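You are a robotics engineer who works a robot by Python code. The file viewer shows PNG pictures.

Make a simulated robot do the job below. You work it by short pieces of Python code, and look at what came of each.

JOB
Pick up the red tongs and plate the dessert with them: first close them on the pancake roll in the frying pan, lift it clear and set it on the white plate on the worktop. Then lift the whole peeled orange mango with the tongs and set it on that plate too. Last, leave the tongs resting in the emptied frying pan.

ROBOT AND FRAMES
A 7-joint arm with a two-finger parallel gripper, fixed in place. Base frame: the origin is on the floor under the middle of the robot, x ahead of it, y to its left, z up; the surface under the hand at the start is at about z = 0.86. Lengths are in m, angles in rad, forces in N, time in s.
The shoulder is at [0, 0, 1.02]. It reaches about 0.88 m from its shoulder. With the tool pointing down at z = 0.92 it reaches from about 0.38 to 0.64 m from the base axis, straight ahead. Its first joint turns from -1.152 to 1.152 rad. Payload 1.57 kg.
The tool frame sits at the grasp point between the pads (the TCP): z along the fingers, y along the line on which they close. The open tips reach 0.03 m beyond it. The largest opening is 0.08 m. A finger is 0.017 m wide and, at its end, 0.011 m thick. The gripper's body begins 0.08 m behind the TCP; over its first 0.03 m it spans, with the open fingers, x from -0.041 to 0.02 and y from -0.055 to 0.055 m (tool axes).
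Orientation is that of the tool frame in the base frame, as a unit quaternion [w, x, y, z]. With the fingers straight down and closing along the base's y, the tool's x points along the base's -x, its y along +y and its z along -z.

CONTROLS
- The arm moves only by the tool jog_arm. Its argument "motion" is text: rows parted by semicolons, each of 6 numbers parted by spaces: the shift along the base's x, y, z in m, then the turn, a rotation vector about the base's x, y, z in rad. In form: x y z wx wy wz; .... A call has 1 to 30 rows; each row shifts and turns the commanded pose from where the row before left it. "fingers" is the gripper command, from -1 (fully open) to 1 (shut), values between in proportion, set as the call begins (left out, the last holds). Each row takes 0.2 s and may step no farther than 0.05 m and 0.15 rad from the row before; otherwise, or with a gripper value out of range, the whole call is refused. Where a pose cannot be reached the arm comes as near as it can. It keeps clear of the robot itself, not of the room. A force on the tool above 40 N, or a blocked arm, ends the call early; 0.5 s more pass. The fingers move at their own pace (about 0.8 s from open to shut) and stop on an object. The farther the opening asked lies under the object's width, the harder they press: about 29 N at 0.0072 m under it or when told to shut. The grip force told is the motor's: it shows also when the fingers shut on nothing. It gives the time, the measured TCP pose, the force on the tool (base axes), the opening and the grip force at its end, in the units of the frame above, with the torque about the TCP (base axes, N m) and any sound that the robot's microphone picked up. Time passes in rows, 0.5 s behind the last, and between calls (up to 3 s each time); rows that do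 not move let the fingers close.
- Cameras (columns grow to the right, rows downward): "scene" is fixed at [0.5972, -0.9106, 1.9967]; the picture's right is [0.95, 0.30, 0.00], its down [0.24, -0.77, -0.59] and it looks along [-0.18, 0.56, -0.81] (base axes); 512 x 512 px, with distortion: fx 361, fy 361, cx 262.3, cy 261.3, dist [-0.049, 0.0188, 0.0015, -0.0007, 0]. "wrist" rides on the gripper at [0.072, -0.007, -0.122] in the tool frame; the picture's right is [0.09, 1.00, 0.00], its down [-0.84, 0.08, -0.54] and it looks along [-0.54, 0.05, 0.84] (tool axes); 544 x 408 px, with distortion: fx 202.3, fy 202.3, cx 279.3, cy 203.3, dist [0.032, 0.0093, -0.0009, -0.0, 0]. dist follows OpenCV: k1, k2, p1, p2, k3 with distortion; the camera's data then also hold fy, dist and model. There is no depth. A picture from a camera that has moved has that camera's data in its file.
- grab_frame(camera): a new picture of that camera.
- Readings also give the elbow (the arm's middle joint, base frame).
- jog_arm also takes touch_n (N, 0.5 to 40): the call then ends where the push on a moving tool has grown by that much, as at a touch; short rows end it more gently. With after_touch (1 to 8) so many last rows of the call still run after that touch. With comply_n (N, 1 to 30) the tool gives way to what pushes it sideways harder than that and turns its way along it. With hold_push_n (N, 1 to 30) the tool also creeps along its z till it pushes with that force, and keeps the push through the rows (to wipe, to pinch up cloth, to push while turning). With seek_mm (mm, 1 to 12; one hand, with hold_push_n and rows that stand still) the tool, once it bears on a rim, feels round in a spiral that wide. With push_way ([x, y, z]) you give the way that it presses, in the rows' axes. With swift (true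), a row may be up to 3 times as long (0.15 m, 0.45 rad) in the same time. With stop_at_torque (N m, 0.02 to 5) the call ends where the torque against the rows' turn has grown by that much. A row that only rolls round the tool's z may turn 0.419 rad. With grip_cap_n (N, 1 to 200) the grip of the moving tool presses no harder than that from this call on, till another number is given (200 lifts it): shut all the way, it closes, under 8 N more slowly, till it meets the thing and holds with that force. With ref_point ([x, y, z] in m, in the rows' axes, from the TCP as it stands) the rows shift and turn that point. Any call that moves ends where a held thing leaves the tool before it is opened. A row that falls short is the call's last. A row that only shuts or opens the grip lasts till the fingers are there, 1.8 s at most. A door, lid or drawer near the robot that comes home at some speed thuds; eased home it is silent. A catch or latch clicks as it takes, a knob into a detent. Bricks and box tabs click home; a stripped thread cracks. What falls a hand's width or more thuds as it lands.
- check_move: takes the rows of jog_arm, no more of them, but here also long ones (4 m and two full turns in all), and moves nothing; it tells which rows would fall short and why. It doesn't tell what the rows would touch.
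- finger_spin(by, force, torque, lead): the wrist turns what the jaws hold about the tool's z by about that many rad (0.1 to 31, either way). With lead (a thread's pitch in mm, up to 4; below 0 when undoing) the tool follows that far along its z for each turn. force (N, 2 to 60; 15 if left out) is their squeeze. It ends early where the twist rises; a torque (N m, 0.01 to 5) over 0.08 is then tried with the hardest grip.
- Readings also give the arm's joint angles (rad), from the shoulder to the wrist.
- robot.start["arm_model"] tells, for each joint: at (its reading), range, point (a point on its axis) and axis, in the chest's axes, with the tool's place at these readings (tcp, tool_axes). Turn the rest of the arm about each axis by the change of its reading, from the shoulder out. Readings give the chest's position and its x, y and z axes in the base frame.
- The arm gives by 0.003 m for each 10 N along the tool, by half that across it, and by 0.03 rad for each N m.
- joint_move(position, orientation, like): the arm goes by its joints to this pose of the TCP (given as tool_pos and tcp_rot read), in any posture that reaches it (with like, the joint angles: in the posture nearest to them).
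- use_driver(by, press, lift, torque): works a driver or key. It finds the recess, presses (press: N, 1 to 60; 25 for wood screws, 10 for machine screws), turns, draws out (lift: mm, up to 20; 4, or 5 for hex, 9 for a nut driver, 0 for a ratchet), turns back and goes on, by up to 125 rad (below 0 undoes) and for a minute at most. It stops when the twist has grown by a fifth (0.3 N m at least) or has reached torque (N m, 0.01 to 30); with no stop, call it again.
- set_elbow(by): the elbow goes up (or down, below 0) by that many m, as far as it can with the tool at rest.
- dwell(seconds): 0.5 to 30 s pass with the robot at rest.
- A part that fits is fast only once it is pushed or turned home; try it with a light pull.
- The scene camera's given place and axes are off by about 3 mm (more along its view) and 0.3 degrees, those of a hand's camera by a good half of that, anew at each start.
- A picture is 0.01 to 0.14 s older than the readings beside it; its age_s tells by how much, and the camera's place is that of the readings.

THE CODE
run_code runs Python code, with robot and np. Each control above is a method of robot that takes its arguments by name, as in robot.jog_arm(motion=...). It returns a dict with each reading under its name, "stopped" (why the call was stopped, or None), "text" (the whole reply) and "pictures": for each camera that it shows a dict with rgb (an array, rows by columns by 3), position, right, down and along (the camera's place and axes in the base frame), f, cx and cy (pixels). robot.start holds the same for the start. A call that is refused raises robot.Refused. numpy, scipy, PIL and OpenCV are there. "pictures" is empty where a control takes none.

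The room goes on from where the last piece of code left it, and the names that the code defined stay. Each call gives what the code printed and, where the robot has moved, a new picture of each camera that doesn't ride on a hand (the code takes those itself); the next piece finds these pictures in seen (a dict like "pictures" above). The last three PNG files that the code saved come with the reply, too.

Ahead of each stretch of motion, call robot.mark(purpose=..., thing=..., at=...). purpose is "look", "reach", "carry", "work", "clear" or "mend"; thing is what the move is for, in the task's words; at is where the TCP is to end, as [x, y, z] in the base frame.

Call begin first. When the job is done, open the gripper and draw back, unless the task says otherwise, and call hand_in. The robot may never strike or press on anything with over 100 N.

Request:
begin()

```text
The code runs in /workdir/runs/start0.
time: 0.0
tool_pos: [0.2969, -0.2502, 1.2395]
tcp_rot: [0.001, 0.0, 1.0, -0.001]
ft_force: [-0.4, 0.1, 0.1]
ft_torque: [0.0, 0.02, -0.01]
gripper_width: 0.08
finger_force: 0.0
joint angles: [0.698, 0.283, -0.131, 1.223, 0.0, 1.763, -0.698]
elbow: [0.0844, -0.0679, 1.3758]
chest position: [-0.0004, -0.0004, 1.0197]
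chest axes: [[1.0, 0.0, 0.0], [0.0, 1.0, 0.0], [0.0, 0.0, 1.0]]
at 0 s; pictures: scene
```

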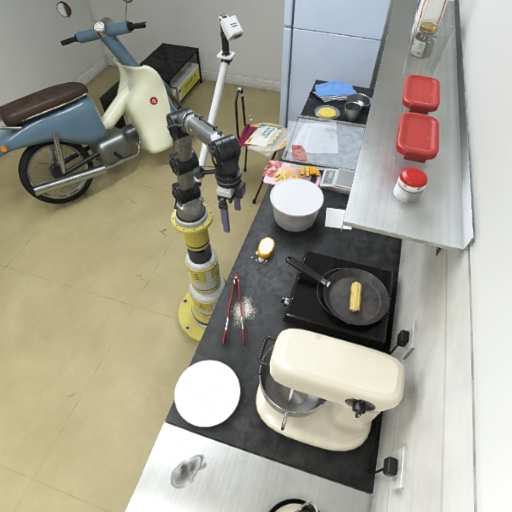

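```python
from PIL import Image
import cv2
print(robot.start.keys())
print(robot.start['arm_model'])
s=robot.grab_frame(camera='scene')
print(s.keys(), s['text'])
S0=s['pictures']['scene']
print({k:v for k,v in S0.items() if k!='rgb'})
w=robot.grab_frame(camera='wrist')
W0=w['pictures']['wrist']
print({k:v for k,v in W0.items() if k!='rgb'})
def save(p,name,box=None,sc=2):
    im=Image.fromarray(p['rgb'] if isinstance(p,dict) else p)
    if box: im=im.crop(box)
    im=im.resize((int(im.width*sc),int(im.height*sc)),Image.BICUBIC); im.save(name)
save(S0,'s.png',(160,170,420,460),4)
save(W0,'w.png',None,2)
```

```text
dict_keys(['stopped', 'text', 'time', 'tool_pos', 'tcp_rot', 'ft_force', 'ft_torque', 'gripper_width', 'finger_force', 'joint angles', 'elbow', 'chest position', 'chest axes', 'pictures', 'arm_model'])
{'at': [0.69831, 0.28344, -0.1302, 1.22295, -0.00052, 1.76278, -0.69796], 'range': [[-1.11701, 1.11701], [-1.46608, 2.05949], [-0.45379, 1.65806], [0.03491, 2.56563], [-2.86234, 2.86234], [-2.00713, 2.00713], [-3.00197, 3.00197]], 'point': [[0.0, 0.0, -0.118], [0.0, 0.0, 0.0], [0.0396, -0.0332, 0.1774], [0.0829, -0.0696, 0.3557], [0.1485, -0.1246, 0.4018], [0.2969, -0.2492, 0.4399], [0.297, -0.2493, 0.3739]], 'axis': [[0.0, 0.0, -1.0], [0.643, 0.7659, 0.0], [0.643, 0.7659, 0.0], [0.643, 0.7659, 0.0], [0.7515, -0.6308, 0.1933], [0.643, 0.7658, -0.0006], [0.0016, -0.0021, -1.0]], 'slides': [False, False, False, False, False, False, False], 'tcp': [0.2972, -0.2497, 0.2189], 'tool_axes': [[-1.0, 0.0005, -0.0016], [0.0005, 1.0, -0.0021], [0.0016, -0.0021, -1.0]]}
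dict_keys(['stopped', 'text', 'taken', 'pictures']) taken
{'position': array([ 0.5972, -0.9106,  1.9967]), 'right': array([0.954 , 0.2999, 0.    ]), 'down': array([ 0.2423, -0.7708, -0.5891]), 'along': array([-0.1767,  0.562 , -0.808 ]), 'f': 361.0, 'cx': 262.3, 'cy': 261.3, 'fy': 361.0, 'dist': array([-0.049 ,  0.0188,  0.0015, -0.0007,  0.    ]), 'model': 'radial', 'age_s': 0.017}
{'position': array([ 0.2257, -0.2568,  1.3611]), 'right': array([-9.080e-02,  9.959e-01, -5.000e-04]), 'down': array([0.8359, 0.0765, 0.5436]), 'along': array([ 0.5414,  0.049 , -0.8393]), 'f': 202.3, 'cx': 279.3, 'cy': 203.3, 'fy': 202.3, 'dist': array([ 0.032 ,  0.0093, -0.0009, -0.    ,  0.    ]), 'model': 'radial', 'age_s': 0.047}
at 0 s; pictures: s.png, w.png
```

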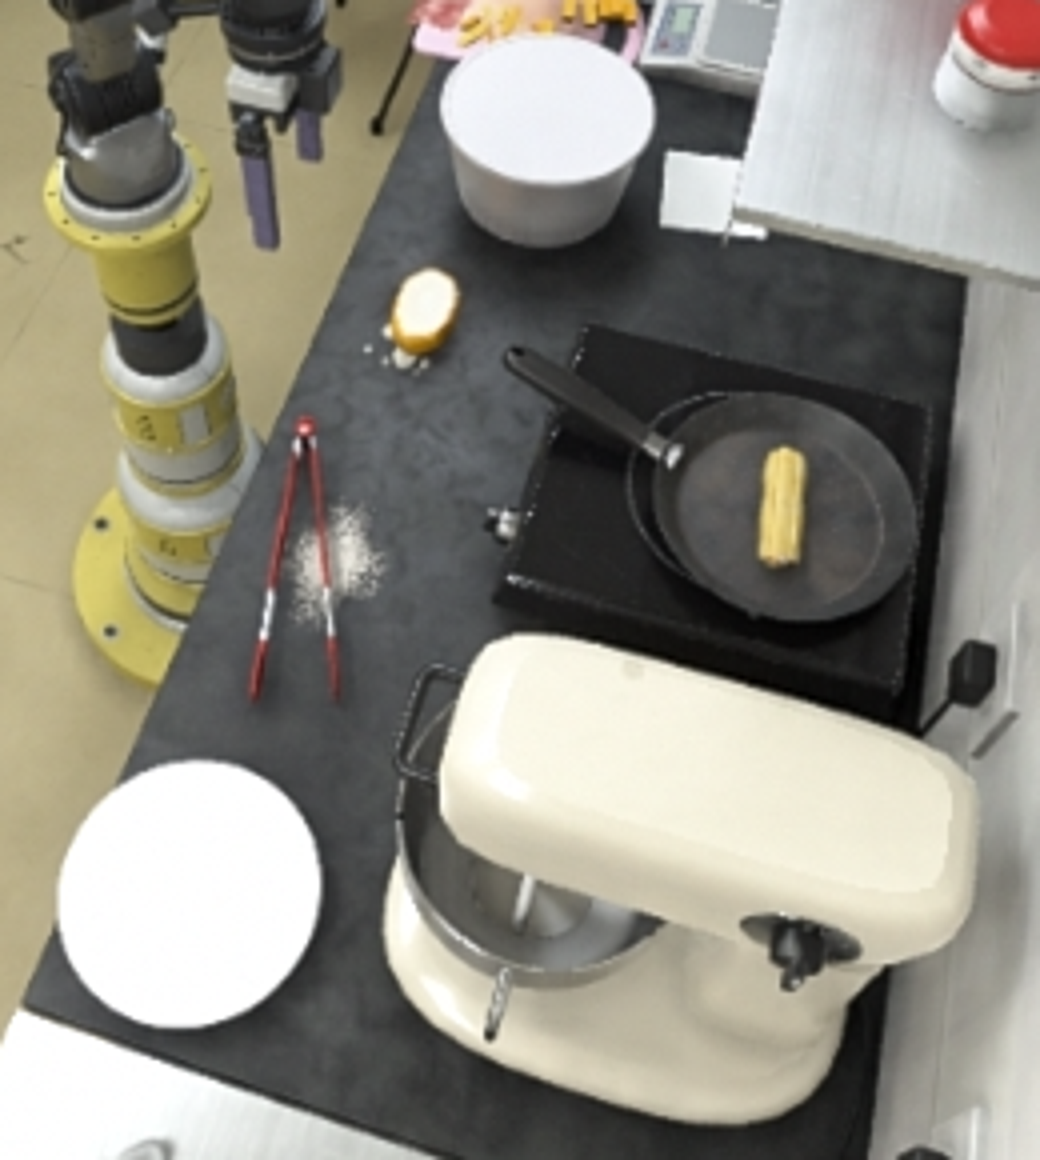

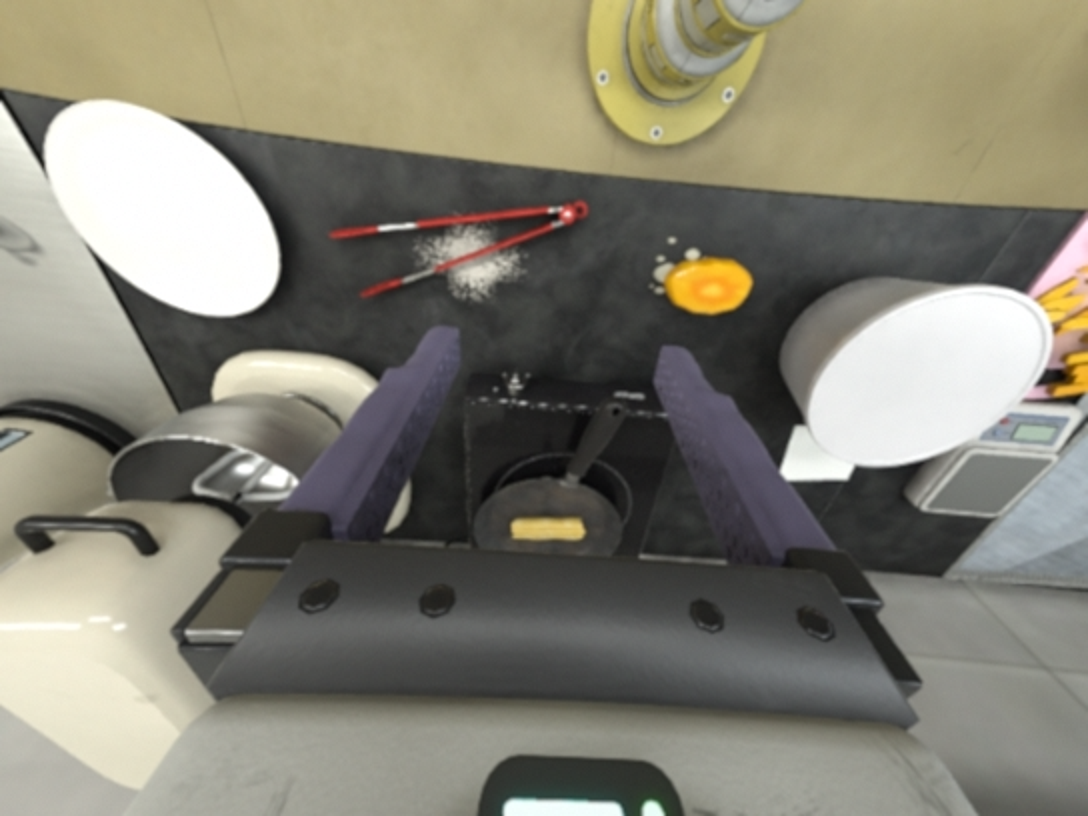

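```python
from PIL import ImageDraw
from scipy.spatial.transform import Rotation as Rot
np.set_printoptions(precision=4,suppress=True)
def KD(p): return np.array([[p['f'],0,p['cx']],[0,p['fy'],p['cy']],[0,0,1.]]),np.array(p['dist'],float)
def Rc(p): return np.array([p['right'],p['down'],p['along']])
def ray(p,u,v):
    K,D=KD(p); x=cv2.undistortPointsIter(np.array([[[u,v]]],float),K,D,None,None,(3,100,1e-9))[0,0]
    d=Rc(p).T@np.array([x[0],x[1],1]); return np.array(p['position']),d/np.linalg.norm(d)
def onz(p,u,v,z):
    o,d=ray(p,u,v); return o+d*(z-o[2])/d[2]
def proj(p,X):
    X=np.atleast_2d(np.array(X,float)); K,D=KD(p)
    c=(X-p['position'])@Rc(p).T
    return cv2.projectPoints(c,np.zeros(3),np.zeros(3),K,D)[0][:,0]
def tri(*obs):
    A=np.zeros((3,3));b=np.zeros(3);rs=[]
    for p,u,v in obs:
        o,d=ray(p,u,v);M=np.eye(3)-np.outer(d,d);A+=M;b+=M@o;rs.append((o,M))
    X=np.linalg.solve(A,b); return X,[round(float(np.linalg.norm(M@(X-o))),4) for o,M in rs]
def zoom(p,box,sc,name=None,step=10,pts=None,gamma=1):
    rgb=p['rgb']
    if gamma!=1: rgb=(255*(rgb/255.)**gamma).astype(np.uint8)
    im=Image.fromarray(rgb).crop(box); im=im.resize((im.width*sc,im.height*sc),Image.BICUBIC)
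    d=ImageDraw.Draw(im)
    for u in range((box[0]//step+1)*step,box[2],step):
        x=(u-box[0]+.5)*sc; d.line([x,0,x,8],fill=(0,255,0)); d.text((x-8,9),str(u),fill=(0,255,0))
        for v in range((box[1]//step+1)*step,box[3],step):
            y=(v-box[1]+.5)*sc; d.rectangle([x-.5,y-.5,x+.5,y+.5],fill=(0,255,255))
    for v in range((box[1]//step+1)*step,box[3],step):
        y=(v-box[1]+.5)*sc; d.line([0,y,8,y],fill=(0,255,0)); d.text((10,y-5),str(v),fill=(0,255,0))
    if pts is not None:
        for u,v in proj(p,pts):
            x=(u-box[0]+.5)*sc;y=(v-box[1]+.5)*sc; d.ellipse([x-2,y-2,x+2,y+2],outline=(255,0,255))
    if name: im.save(name)
    return im
zoom(S0,(205,225,305,355),9,'a.png')
zoom(W0,(150,80,390,170),6,'b.png')
zoom(S0,(275,240,405,350),9,'c.png',gamma=.6)
```

```text
at 0 s; pictures: a.png, b.png, c.png
```

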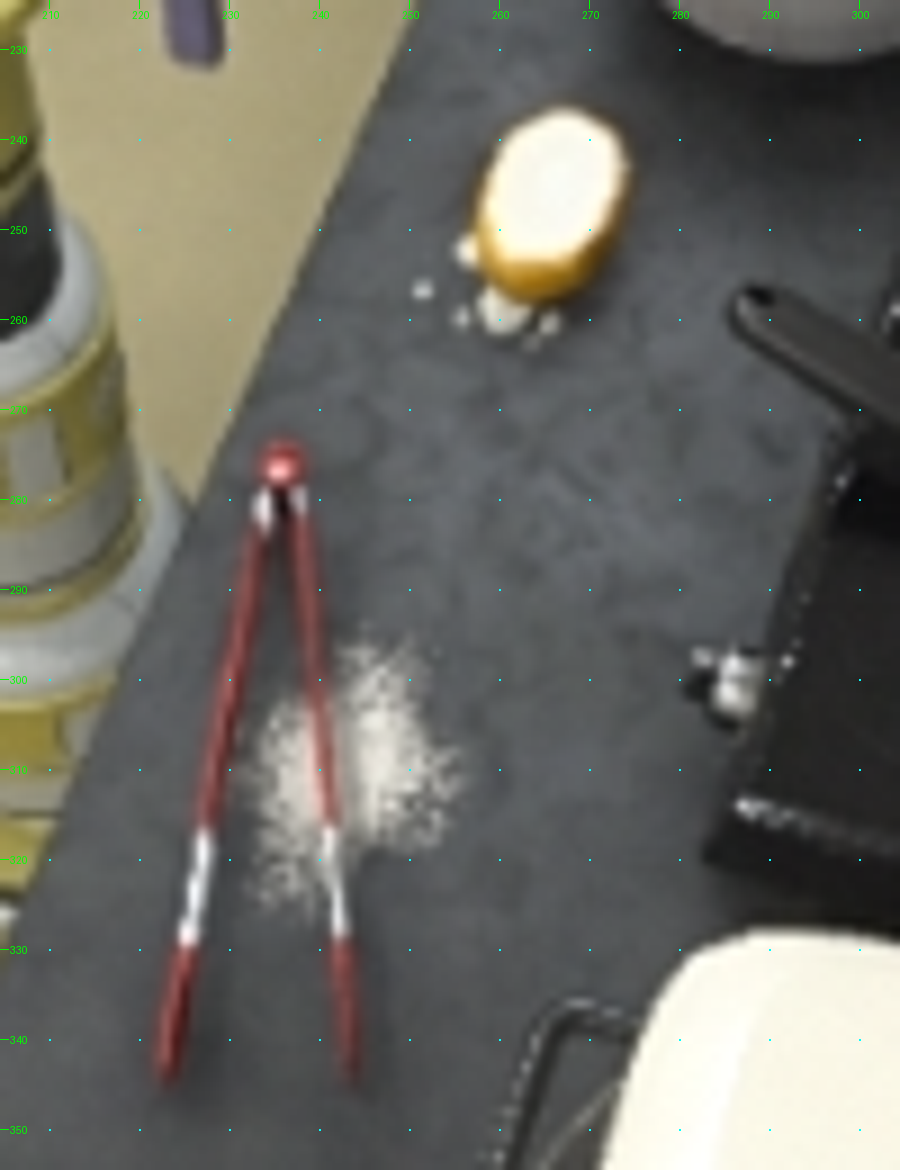

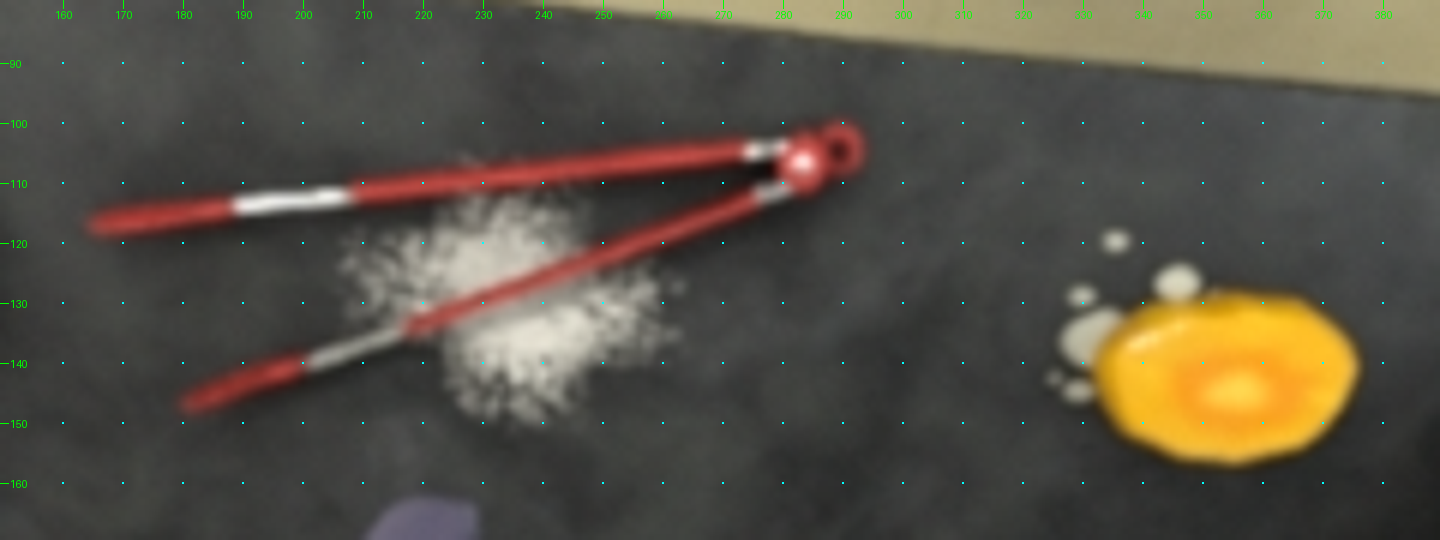

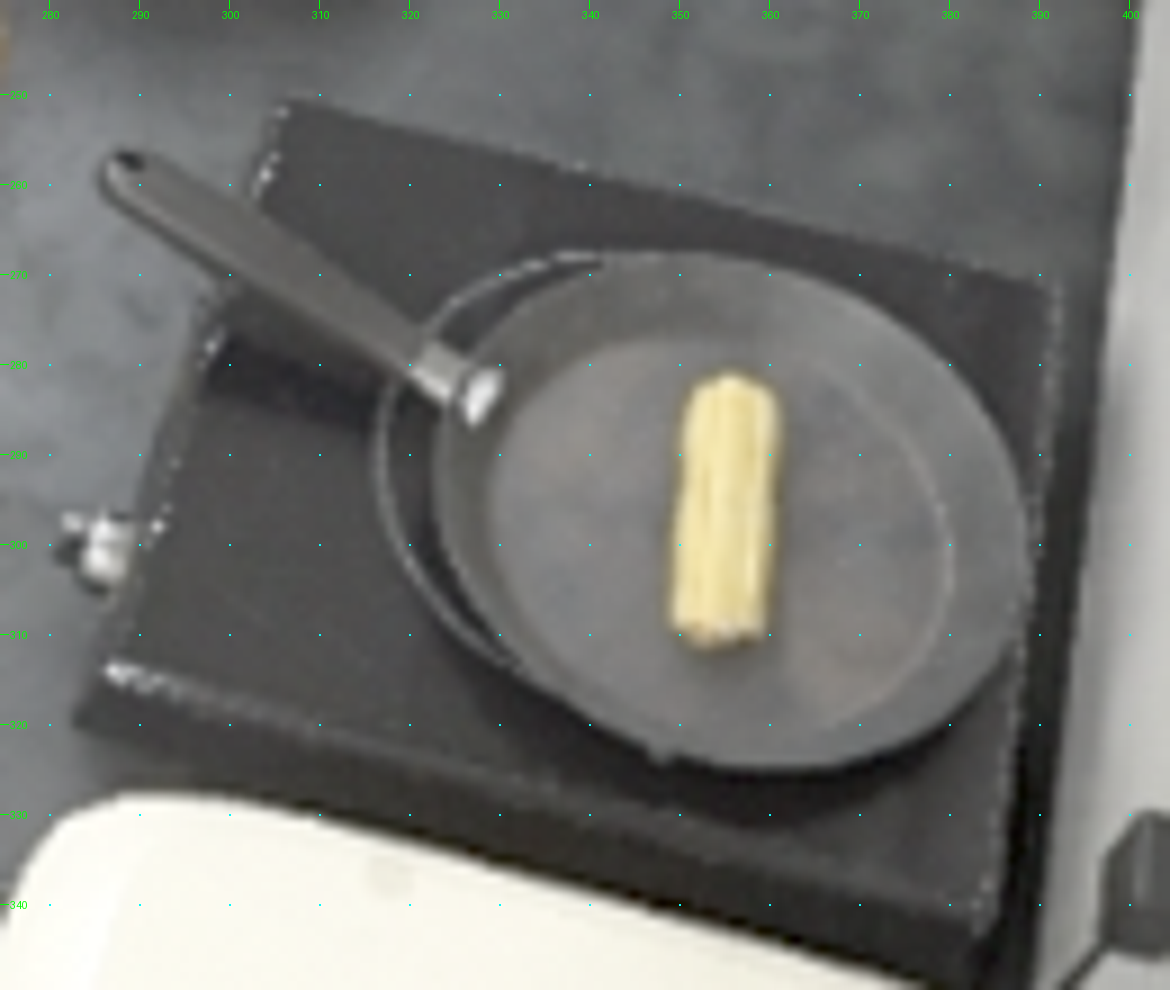

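```python
def avg(cam,n=8):
    ps=[robot.grab_frame(camera=cam)['pictures'][cam] for i in range(n)]
    p=dict(ps[-1]); p['rgb']=np.mean([q['rgb'].astype(float) for q in ps],0).round().astype(np.uint8); return p
S0=avg('scene');W0=avg('wrist')
for n,a,b in [('hinge',(235.6,276.3),(283.2,106.6)),('tipL',(222.8,345),(164.5,117)),('tipR',(243.6,345),(180,147)),
 ('L silver end',(225.4,329.5),(188.5,114)),('L silver start',(227.2,316.8),(207.5,112)),('R silver end',(242.2,328.5),(201,140)),('R silver start',(241,316.5),(216.5,135)),
 ('drop',(251.4,256.7),(335.5,119.6)),('drop2',(255.8,259.8),(330,128.8)),('drop3',(265.5,260.4),(329.2,144.5)),('mango',(265.6,247.3),(354,142.5))]:
    print(n,*tri((S0,*a),(W0,*b)))
zoom(W0,(220,175,350,285),9,'a.png',gamma=.6)
zoom(W0,(0,30,220,300),4,'b.png',step=20)
zoom(S0,(165,315,415,460),5,'c.png')
```

```text
hinge [ 0.2856 -0.2435  0.9032] [0.0, 0.0]
tipL [ 0.3332 -0.4979  0.8841] [0.001, 0.001]
tipR [ 0.3973 -0.4772  0.8831] [0.0005, 0.0005]
L silver end [ 0.3216 -0.4447  0.8861] [0.0005, 0.0005]
L silver start [ 0.3123 -0.4017  0.8931] [0.0004, 0.0004]
R silver end [ 0.3744 -0.4248  0.8874] [0.0005, 0.0005]
R silver start [ 0.3573 -0.3868  0.8943] [0.0008, 0.0008]
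drop [ 0.3052 -0.1235  0.8768] [0.0003, 0.0003]
drop2 [ 0.3257 -0.1308  0.8745] [0.0, 0.0]
drop3 [ 0.3618 -0.1237  0.8751] [0.001, 0.001]
mango [ 0.3474 -0.0732  0.891 ] [0.0, 0.0]
at 0 s; pictures: a.png, b.png, c.png
```

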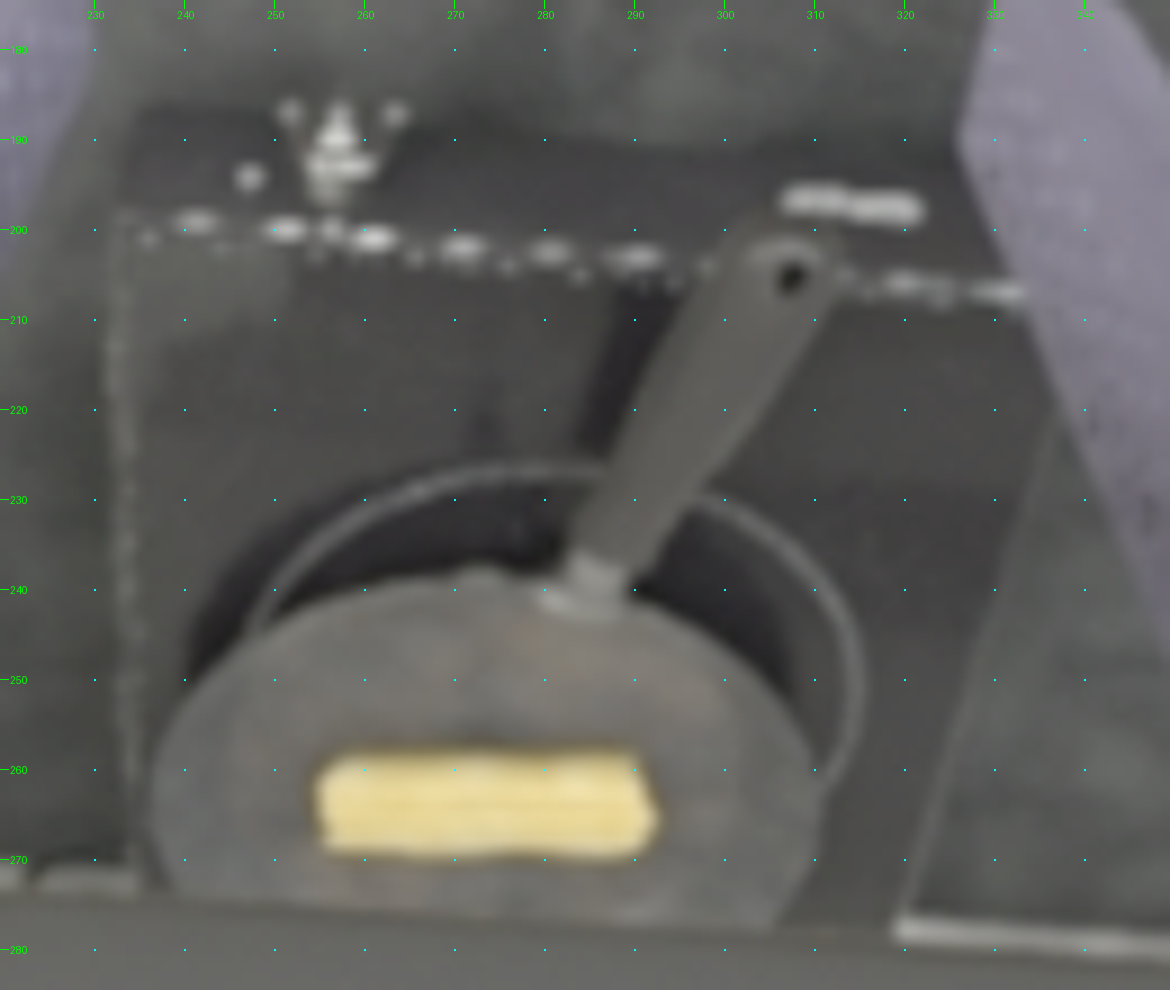

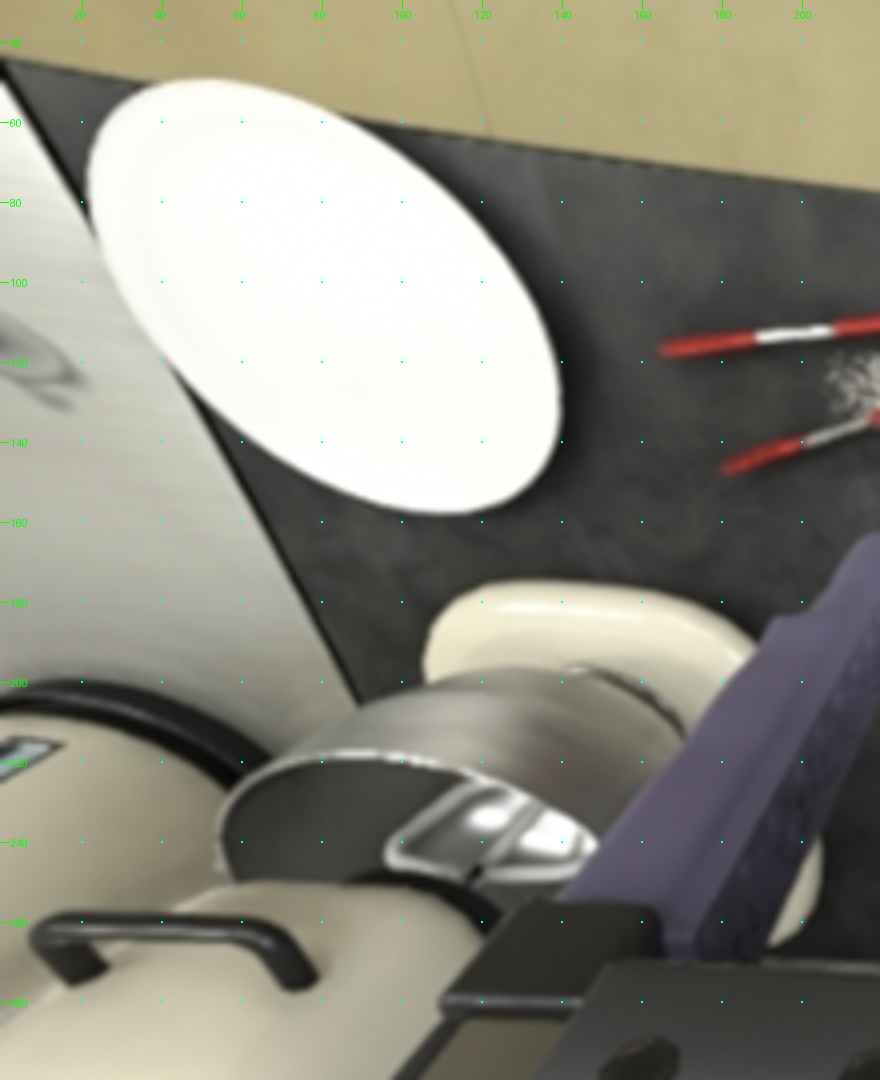

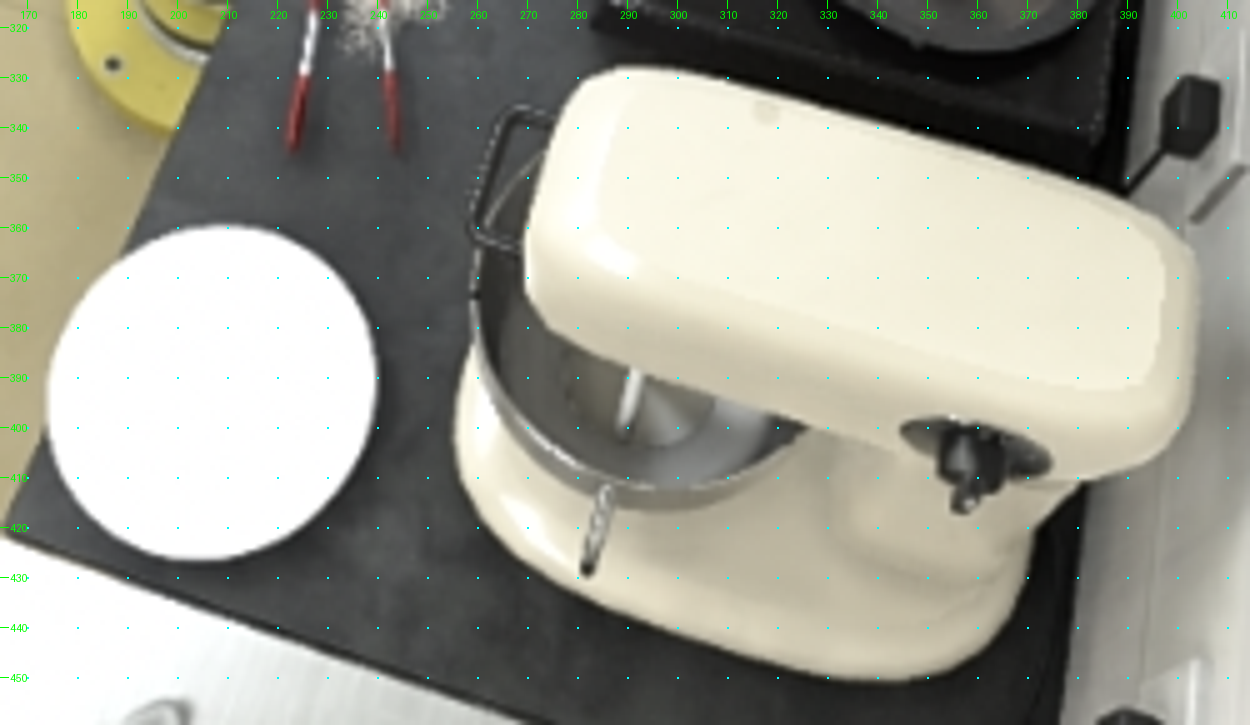

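```python
from scipy.optimize import least_squares
for n,a,b in [('roll c',(355,296),(273.5,264)),('roll -y',(354.2,310),(255.3,264)),('roll +y',(355.7,282.5),(291.5,264)),('handle hole',(288.7,257.3),(307.4,205.2)),('handle root',(328,283.5),(283.8,242)),
  ('mixer handle +y',(266,337),(67,261)),('mixer handle -y',(259,360),(10,262)),('hob corner',(287,314),(233,199)),('knob',(285.5,301),(257,190))]:
    print(n,*tri((S0,*a),(W0,*b)))
def fitcirc(obs,x0):
    def f(x):
        return [np.linalg.norm(onz(p,u,v,x[2])[:2]-x[:2])-x[3] for p,u,v in obs]
    r=least_squares(f,x0); return r.x,np.abs(r.fun).max()
def contour(p,seed,thr):
    m=(p['rgb'].min(2)>thr).astype(np.uint8); n,l=cv2.connectedComponents(m); m=(l==l[seed[1],seed[0]]).astype(np.uint8)
    return max(cv2.findContours(m,cv2.RETR_EXTERNAL,cv2.CHAIN_APPROX_NONE)[0],key=len)[:,0]
c1=contour(S0,(207,392),170);c2=contour(W0,(80,100),215)
print(len(c1),len(c2))
print('plate',fitcirc([(S0,*q) for q in c1[::4]]+[(W0,*q) for q in c2[::6]],[.33,-.65,.89,.1]))
rimS=[(323,290),(326,305),(335,317),(348,323.5),(360,325),(375,321.5),(386,312),(389,302),(385,287),(375,276),(362,269.5),(348,267.5),(335,271),(327,278)]
rimW=[(236.3,265),(240,251),(250,243),(262,239.5),(295,242.5),(305,250),(310.5,260),(309,271),(305.5,277),(238,273)]
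print('pan rim',fitcirc([(S0,*q) for q in rimS]+[(W0,*q) for q in rimW],[.7,-.22,.97,.11]))
botS=[(329,295),(332,284),(340,279),(350,277),(368,283),(376,290.5),(380,302),(377,312),(368,319)]
for z in (.93,.94,.95,.96):
    P=np.array([onz(S0,*q,z) for q in botS]);r=least_squares(lambda x:np.linalg.norm(P[:,:2]-x[:2],axis=1)-x[2],[.7,-.2,.1]);print(z,r.x)
print('mixer bowl',fitcirc([(S0,*q) for q in [(259.3,375),(262,392),(272,404),(286,411),(300,412),(315,407),(325,400),(262,359),(270,347)]]+[(W0,*q) for q in [(54,240),(60,227),(72,221),(90,218),(110,221),(120,224)]],[.57,-.62,1.1,.1]))
for z in (1.3,1.35,1.4,1.45): print('shelf',z,onz(S0,343,222,z),onz(S0,466,247,z))
print('wall',onz(S0,402,240,.875),onz(S0,373,492,.875),'front',onz(S0,166,422,.875),onz(S0,250,227,.875))
print('bowl',fitcirc([(S0,*q) for q in [(270,196),(278,209),(297,216),(315,210),(323.5,197),(315,184),(297,179),(278,185)]]+[(W0,*q) for q in [(402,205),(412,224),(440,233),(480,222),(515,195),(526,167),(515,149),(490,142),(450,152),(415,178)]],[.4,.1,1,.1]))
save(S0,'a.png',None,2)
```

```text
roll c [ 0.7084 -0.2293  0.9514] [0.0016, 0.0016]
roll -y [ 0.7139 -0.2832  0.9511] [0.002, 0.002]
roll +y [ 0.7022 -0.1758  0.9525] [0.0017, 0.0017]
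handle hole [ 0.4601 -0.1739  0.9983] [0.0013, 0.0013]
handle root [ 0.612  -0.209   0.9553] [0.0005, 0.0005]
mixer handle +y [ 0.4915 -0.5435  1.1484] [0.0001, 0.0001]
mixer handle -y [ 0.4927 -0.608   1.1522] [0.001, 0.001]
hob corner [ 0.5055 -0.3484  0.9254] [0.0011, 0.0011]
knob [ 0.4856 -0.2904  0.9047] [0.0011, 0.0011]
186 302
plate (array([ 0.3405, -0.6529,  0.8853,  0.0975]), np.float64(0.003189631275663657))
pan rim (array([ 0.7079, -0.2295,  0.9594,  0.1109]), np.float64(0.003494374430221228))
0.93 [ 0.7093 -0.2233  0.087 ]
0.94 [ 0.7083 -0.2298  0.0862]
0.95 [ 0.7072 -0.2362  0.0854]
0.96 [ 0.7062 -0.2427  0.0846]
mixer bowl (array([ 0.5858, -0.5783,  1.0538,  0.098 ]), np.float64(0.003513050039256227))
shelf 1.3 [ 0.6074 -0.242   1.3   ] [ 0.9173 -0.2306  1.3   ]
shelf 1.35 [ 0.6067 -0.29    1.35  ] [ 0.8943 -0.2794  1.35  ]
shelf 1.4 [ 0.6059 -0.338   1.4   ] [ 0.8713 -0.3282  1.4   ]
shelf 1.45 [ 0.6052 -0.386   1.45  ] [ 0.8484 -0.377   1.45  ]
wall [0.86   0.1417 0.875 ] [ 0.8604 -0.7652  0.875 ] front [ 0.2576 -0.7696  0.875 ] [0.2507 0.0218 0.875 ]
bowl (array([0.4116, 0.1379, 0.9859, 0.106 ]), np.float64(0.007185021547053513))
at 0 s; pictures: a.png
```

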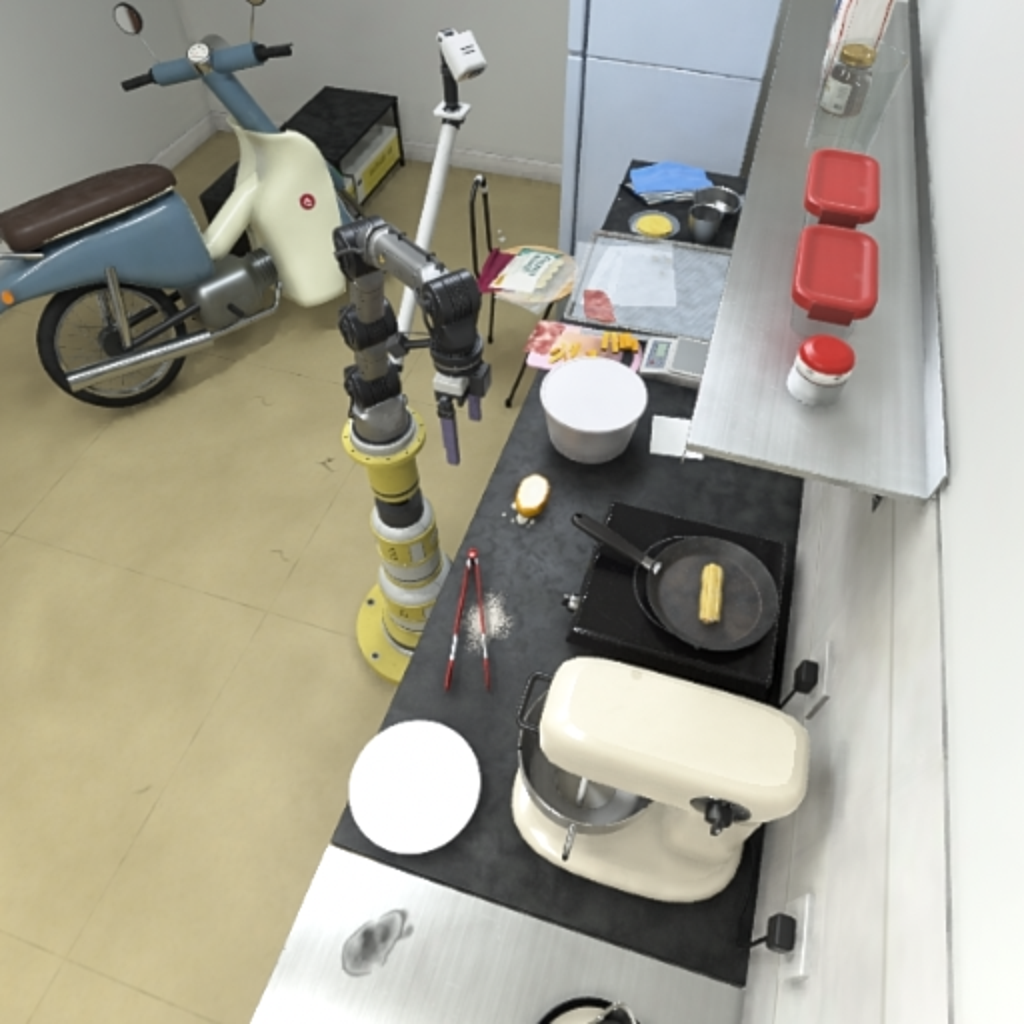

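```python
AM=robot.start['arm_model']
def fk(q,pts=False):
    P=np.array(AM['point']+[AM['tcp']],float);A=np.array(AM['axis'],float);R=np.array(AM['tool_axes'],float).T
    for i in range(7):
        r=Rot.from_rotvec(A[i]/np.linalg.norm(A[i])*(q[i]-AM['at'][i])).as_matrix()
        P[i+1:]=(P[i+1:]-P[i])@r.T+P[i];A[i+1:]=A[i+1:]@r.T;R=r@R
    P=P+[0,0,1.02]
    return (P,R) if pts else (P[-1],R)
def q2R(q): return Rot.from_quat([q[1],q[2],q[3],q[0]]).as_matrix()
def R2q(R): q=Rot.from_matrix(R).as_quat(); return [q[3],q[0],q[1],q[2]]
D=np.radians
def toolR(az,pitch,roll=0):
    # az: heading of tongs (deg), pitch: tool z below the heading; roll about the level heading
    f=np.array([np.cos(D(az)),np.sin(D(az)),0]);u=np.array([0,0,1.])
    z=np.cos(D(pitch))*f-np.sin(D(pitch))*u; x=np.sin(D(pitch))*f+np.cos(D(pitch))*u
    return Rot.from_rotvec(f*D(roll)).as_matrix()@np.array([x,np.cross(z,x),z]).T
cur={'p':np.array(robot.start['tool_pos']),'R':q2R(robot.start['tcp_rot'])}
def rowstr(rows): return '; '.join(' '.join('%.5f'%v for v in r) for r in rows)
def chk(*poses):
    p,R=cur['p'],cur['R'];rows=[]
    for P,Q in poses:
        rows.append(np.r_[np.array(P)-p,Rot.from_matrix(Q@R.T).as_rotvec()]);p,R=np.array(P),Q
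    return robot.check_move(motion=rowstr(rows))
H=np.array([.2856,-.2435]);T=np.array([.3653,-.4876]);f=(T-H)/np.linalg.norm(T-H);az0=np.degrees(np.arctan2(f[1],f[0]));print(az0,np.linalg.norm(T-H))
for al in (40,50,60,75):
    G=np.r_[H+f*.11,.905]
    print('== alpha',al); r=chk((G+[0,0,.08],toolR(az0,al)),(G,toolR(az0,al)));print('grasp',r['text'])
    tip=np.array([.13*np.sin(D(al)),0,.13*np.cos(D(al))+.02])
    for az,th,ro in ((-74,25,0),(-74,25,10),(-69,25,10),(-64,25,0),(-64,25,10)):
        R=toolR(az,al+th,ro);P=np.array([.71,-.245,.945])-R@tip
        print('roll',az,th,ro,round(np.linalg.norm(P-.221*R[:,2]-[0,0,1.02]),3),chk((P,R))['text'])
    R=toolR(-84,al+50);P=np.array([.347,-.08,.885])-R@tip;print('mango',chk((P,R))['text'])
    R=toolR(-75,al+50);P=np.array([.35,-.65,.895])-R@tip;print('plate',chk((P,R))['text'])
print(r)
```

```text
-71.9178532422149 0.25678181399779854
== alpha 40
grasp every row is in reach
roll -74 25 0 0.68 would fall short: row 1 (row 1: the arm is stretched; short by 0.036 m and 0.14 rad; no clear posture reaches the last pose from here; it does with the tool turned by [0.122, -0.454, 0.227] rad about the base axes)
roll -74 25 10 0.636 every row is in reach
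roll -69 25 10 0.621 every row is in reach
roll -64 25 0 0.647 every row is in reach
roll -64 25 10 0.607 every row is in reach
mango every row is in reach
plate would fall short: row 1 (row 1: the arm is stretched; short by 0.051 m and 0.227 rad; no clear posture reaches the last pose from here; it does with the tool turned by [-0.506, -0.14, 0.0] rad about the base axes)
== alpha 50
grasp every row is in reach
roll -74 25 0 0.697 would fall short: row 1 (row 1: the arm is stretched; short by 0.071 m and 0.279 rad; no clear posture reaches the last pose from here; it does with the tool turned by [0.14, -0.489, 0.14] rad about the base axes)
roll -74 25 10 0.652 every row is in reach
roll -69 25 10 0.641 every row is in reach
roll -64 25 0 0.671 would fall short: row 1 (row 1: the arm is stretched; short by 0.015 m and 0.07 rad; no clear posture reaches the last pose from here; it does with the tool turned by [-0.087, -0.244, 0.052] rad about the base axes)
roll -64 25 10 0.631 every row is in reach
mango every row is in reach
plate would fall short: row 1 (row 1: joint 6 at its end (1 is at the shoulder); short by 0.108 m and 0.506 rad; no clear posture reaches the last pose from here)
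== alpha 60
grasp every row is in reach
roll -74 25 0 0.716 would fall short: row 1 (row 1: the arm is stretched; short by 0.101 m and 0.401 rad; no clear posture reaches the last pose from here; it does with the tool turned by [0.14, -0.506, 0.052] rad about the base axes)
roll -74 25 10 0.671 would fall short: row 1 (row 1: the arm is stretched; short by 0.012 m and 0.052 rad; no clear posture reaches the last pose from here; it does with the tool turned by [-0.122, -0.227, -0.017] rad about the base axes)
roll -69 25 10 0.663 every row is in reach
roll -64 25 0 0.696 would fall short: row 1 (row 1: the arm is stretched; short by 0.063 m and 0.279 rad; no clear posture reaches the last pose from here; it does with the tool turned by [0.227, -0.471, 0.052] rad about the base axes)
roll -64 25 10 0.656 every row is in reach
mango every row is in reach
plate would fall short: row 1 (row 1: joint 6 at its end (1 is at the shoulder); short by 0.152 m and 0.716 rad; no clear posture reaches the last pose from here)
== alpha 75
grasp every row is in reach
roll -74 25 0 0.743 would fall short: row 1 (row 1: the arm is stretched; short by 0.131 m and 0.541 rad; no clear posture reaches the last pose from here)
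roll -74 25 10 0.7 would fall short: row 1 (row 1: the arm is stretched; short by 0.058 m and 0.244 rad; no clear posture reaches the last pose from here; it does with the tool turned by [0.157, -0.489, -0.087] rad about the base axes)
roll -69 25 10 0.697 would fall short: row 1 (row 1: the arm is stretched; short by 0.053 m and 0.227 rad; no clear posture reaches the last pose from here; it does with the tool turned by [0.192, -0.471, -0.087] rad about the base axes)
roll -64 25 0 0.732 would fall short: row 1 (row 1: the arm is stretched; short by 0.114 m and 0.524 rad; no clear posture reaches the last pose from here)
roll -64 25 10 0.695 would fall short: row 1 (row 1: the arm is stretched; short by 0.051 m and 0.244 rad; no clear posture reaches the last pose from here; it does with the tool turned by [0.244, -0.454, -0.087] rad about the base axes)
mango every row is in reach
plate would fall short: row 1 (row 1: joint 6 at its end (1 is at the shoulder); short by 0.195 m and 0.908 rad; no clear posture reaches the last pose from here)
{'stopped': None, 'text': 'every row is in reach', 'every row is in reach': '', 'pictures': {}}
at 0 s; pictures: scene
```

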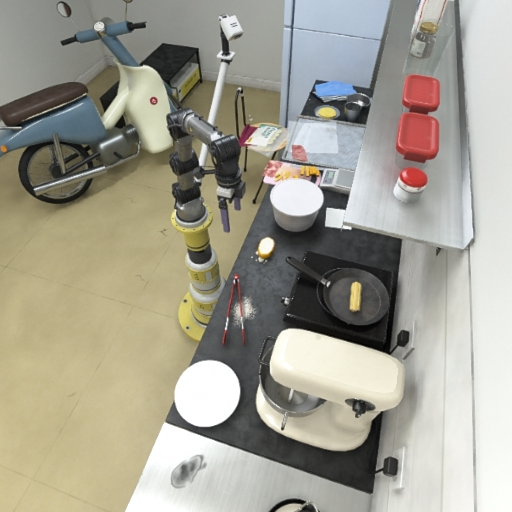

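```python
from scipy.interpolate import PchipInterpolator, CubicSpline
from scipy.spatial.transform import Slerp
last=robot.start
def upd(r,quiet=False):
    global last
    last=r;cur['p']=np.array(r['tool_pos']);cur['R']=q2R(r['tcp_rot'])
    if not quiet: print(r['text'])
def path(wps,vs=.03,ws=.12,blend=.06):
    P=[cur['p']]+[np.array(w[0],float) for w in wps];Rs=[cur['R']]+[w[1] for w in wps]
    L=[max(np.linalg.norm(P[i+1]-P[i])/vs,Rot.from_matrix(Rs[i+1]@Rs[i].T).magnitude()/ws,1e-3) for i in range(len(P)-1)]
    t=np.r_[0,np.cumsum(L)]
    V=np.array([Rot.from_matrix(R@Rs[0].T).as_rotvec() for R in Rs])
    sp=PchipInterpolator(t,np.c_[np.array(P),V])
    n=max(int(np.ceil(t[-1]))+2,2)
    while True:
        w=np.minimum(1,np.minimum(np.arange(n)+.7,n-np.arange(n)-.3)/2.5);s=np.r_[0,np.cumsum(w)]/w.sum()*t[-1]
        X=sp(np.clip(s,0,t[-1]));RR=Rot.from_rotvec(X[:,3:])
        rows=np.c_[np.diff(X[:,:3],axis=0),(RR[1:]*RR[:-1].inv()).as_rotvec()]
        if np.linalg.norm(rows[:,:3],axis=1).max()<.048 and np.linalg.norm(rows[:,3:],axis=1).max()<.145: break
        n+=1
    return rows,[(X[i,:3],RR[i].as_matrix()@Rs[0]) for i in range(len(X))]
def go(wps,vs=.03,ws=.12,**kw):
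    rows,_=path(wps,vs,ws)
    assert len(rows)<=30,len(rows)
    c=robot.check_move(motion=rowstr(rows))['text']
    if 'every row' not in c: print('NOT MOVED',c);return None
    r=robot.jog_arm(motion=rowstr(rows),**kw);upd(r)
    print('rows',len(rows),'err',cur['p']-wps[-1][0],Rot.from_matrix(cur['R']@wps[-1][1].T).as_rotvec());return r
AL=45
f3=np.r_[f,0]
G=np.r_[H+f*.11,.905];RG=toolR(az0,AL)
PG=G-f3*.04+[0,0,.075]
robot.mark(purpose='reach',thing='red tongs',at=G.tolist())
go([(PG,RG)],ws=.125)
W1=avg('wrist');save(W1,'w.png',None,2.5)
```

```text
time: 4.1
tool_pos: [0.3084, -0.3102, 0.9791]
tcp_rot: [0.223, 0.747, -0.544, 0.311]
ft_force: [0.7, 0.1, 0.1]
ft_torque: [-0.02, 0.01, -0.01]
gripper_width: 0.08
finger_force: 0.1
joint angles: [0.555, -0.04, 0.559, 1.981, -1.597, 0.473, -1.0]
elbow: [0.0945, -0.0556, 1.3503]
joints allow a turn about the tool's z of: [4.712, -2.094]
chest position: [-0.0004, -0.0004, 1.0197]
chest axes: [[1.0, 0.0, 0.0], [0.0, 1.0, 0.0], [0.0, 0.0, 1.0]]
rows 18 err [ 0.0011 -0.0002 -0.0009] [ 0.0018 -0.0049 -0.0015]
at 4 s; pictures: scene, w.png
```

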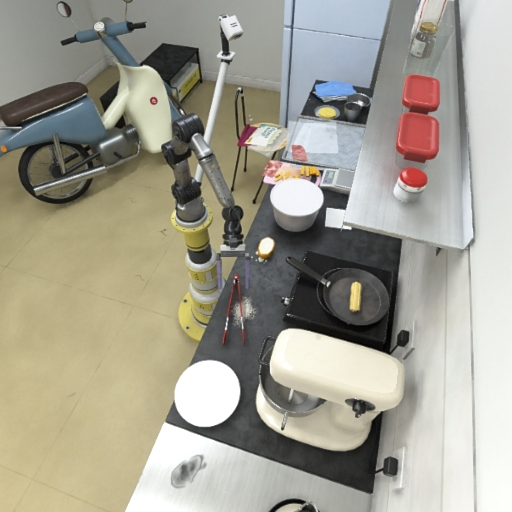

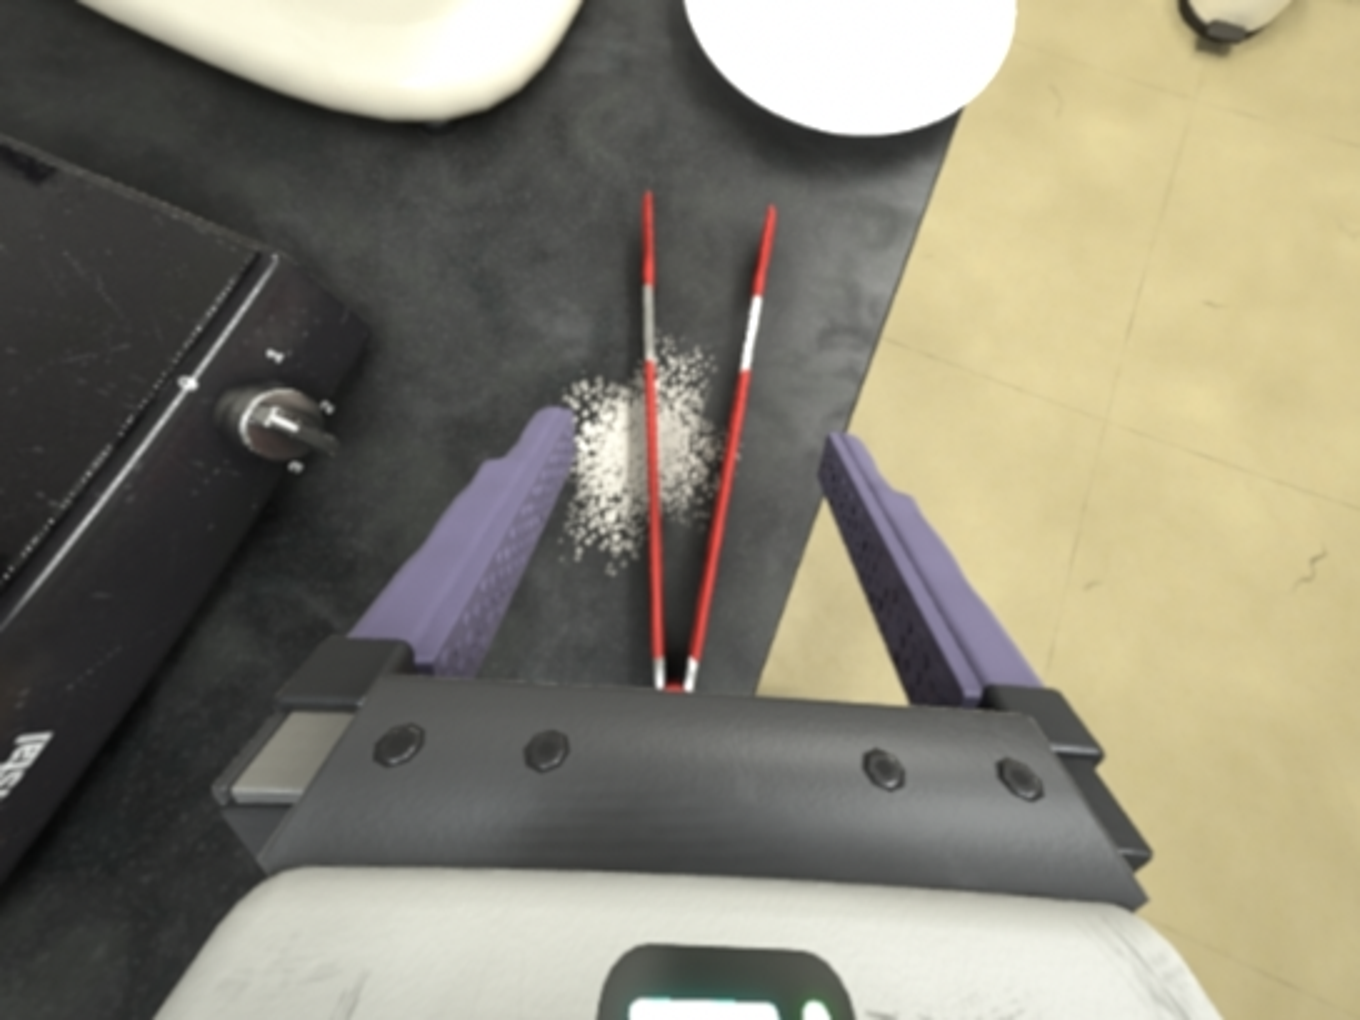

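```python
zoom(W1,(220,65,340,175),10,'a.png')
zoom(W1,(215,165,335,285),9,'b.png')
zoom(W0,(200,95,300,155),12,'c.png')
```

```text
at 4 s; pictures: a.png, b.png, c.png
```

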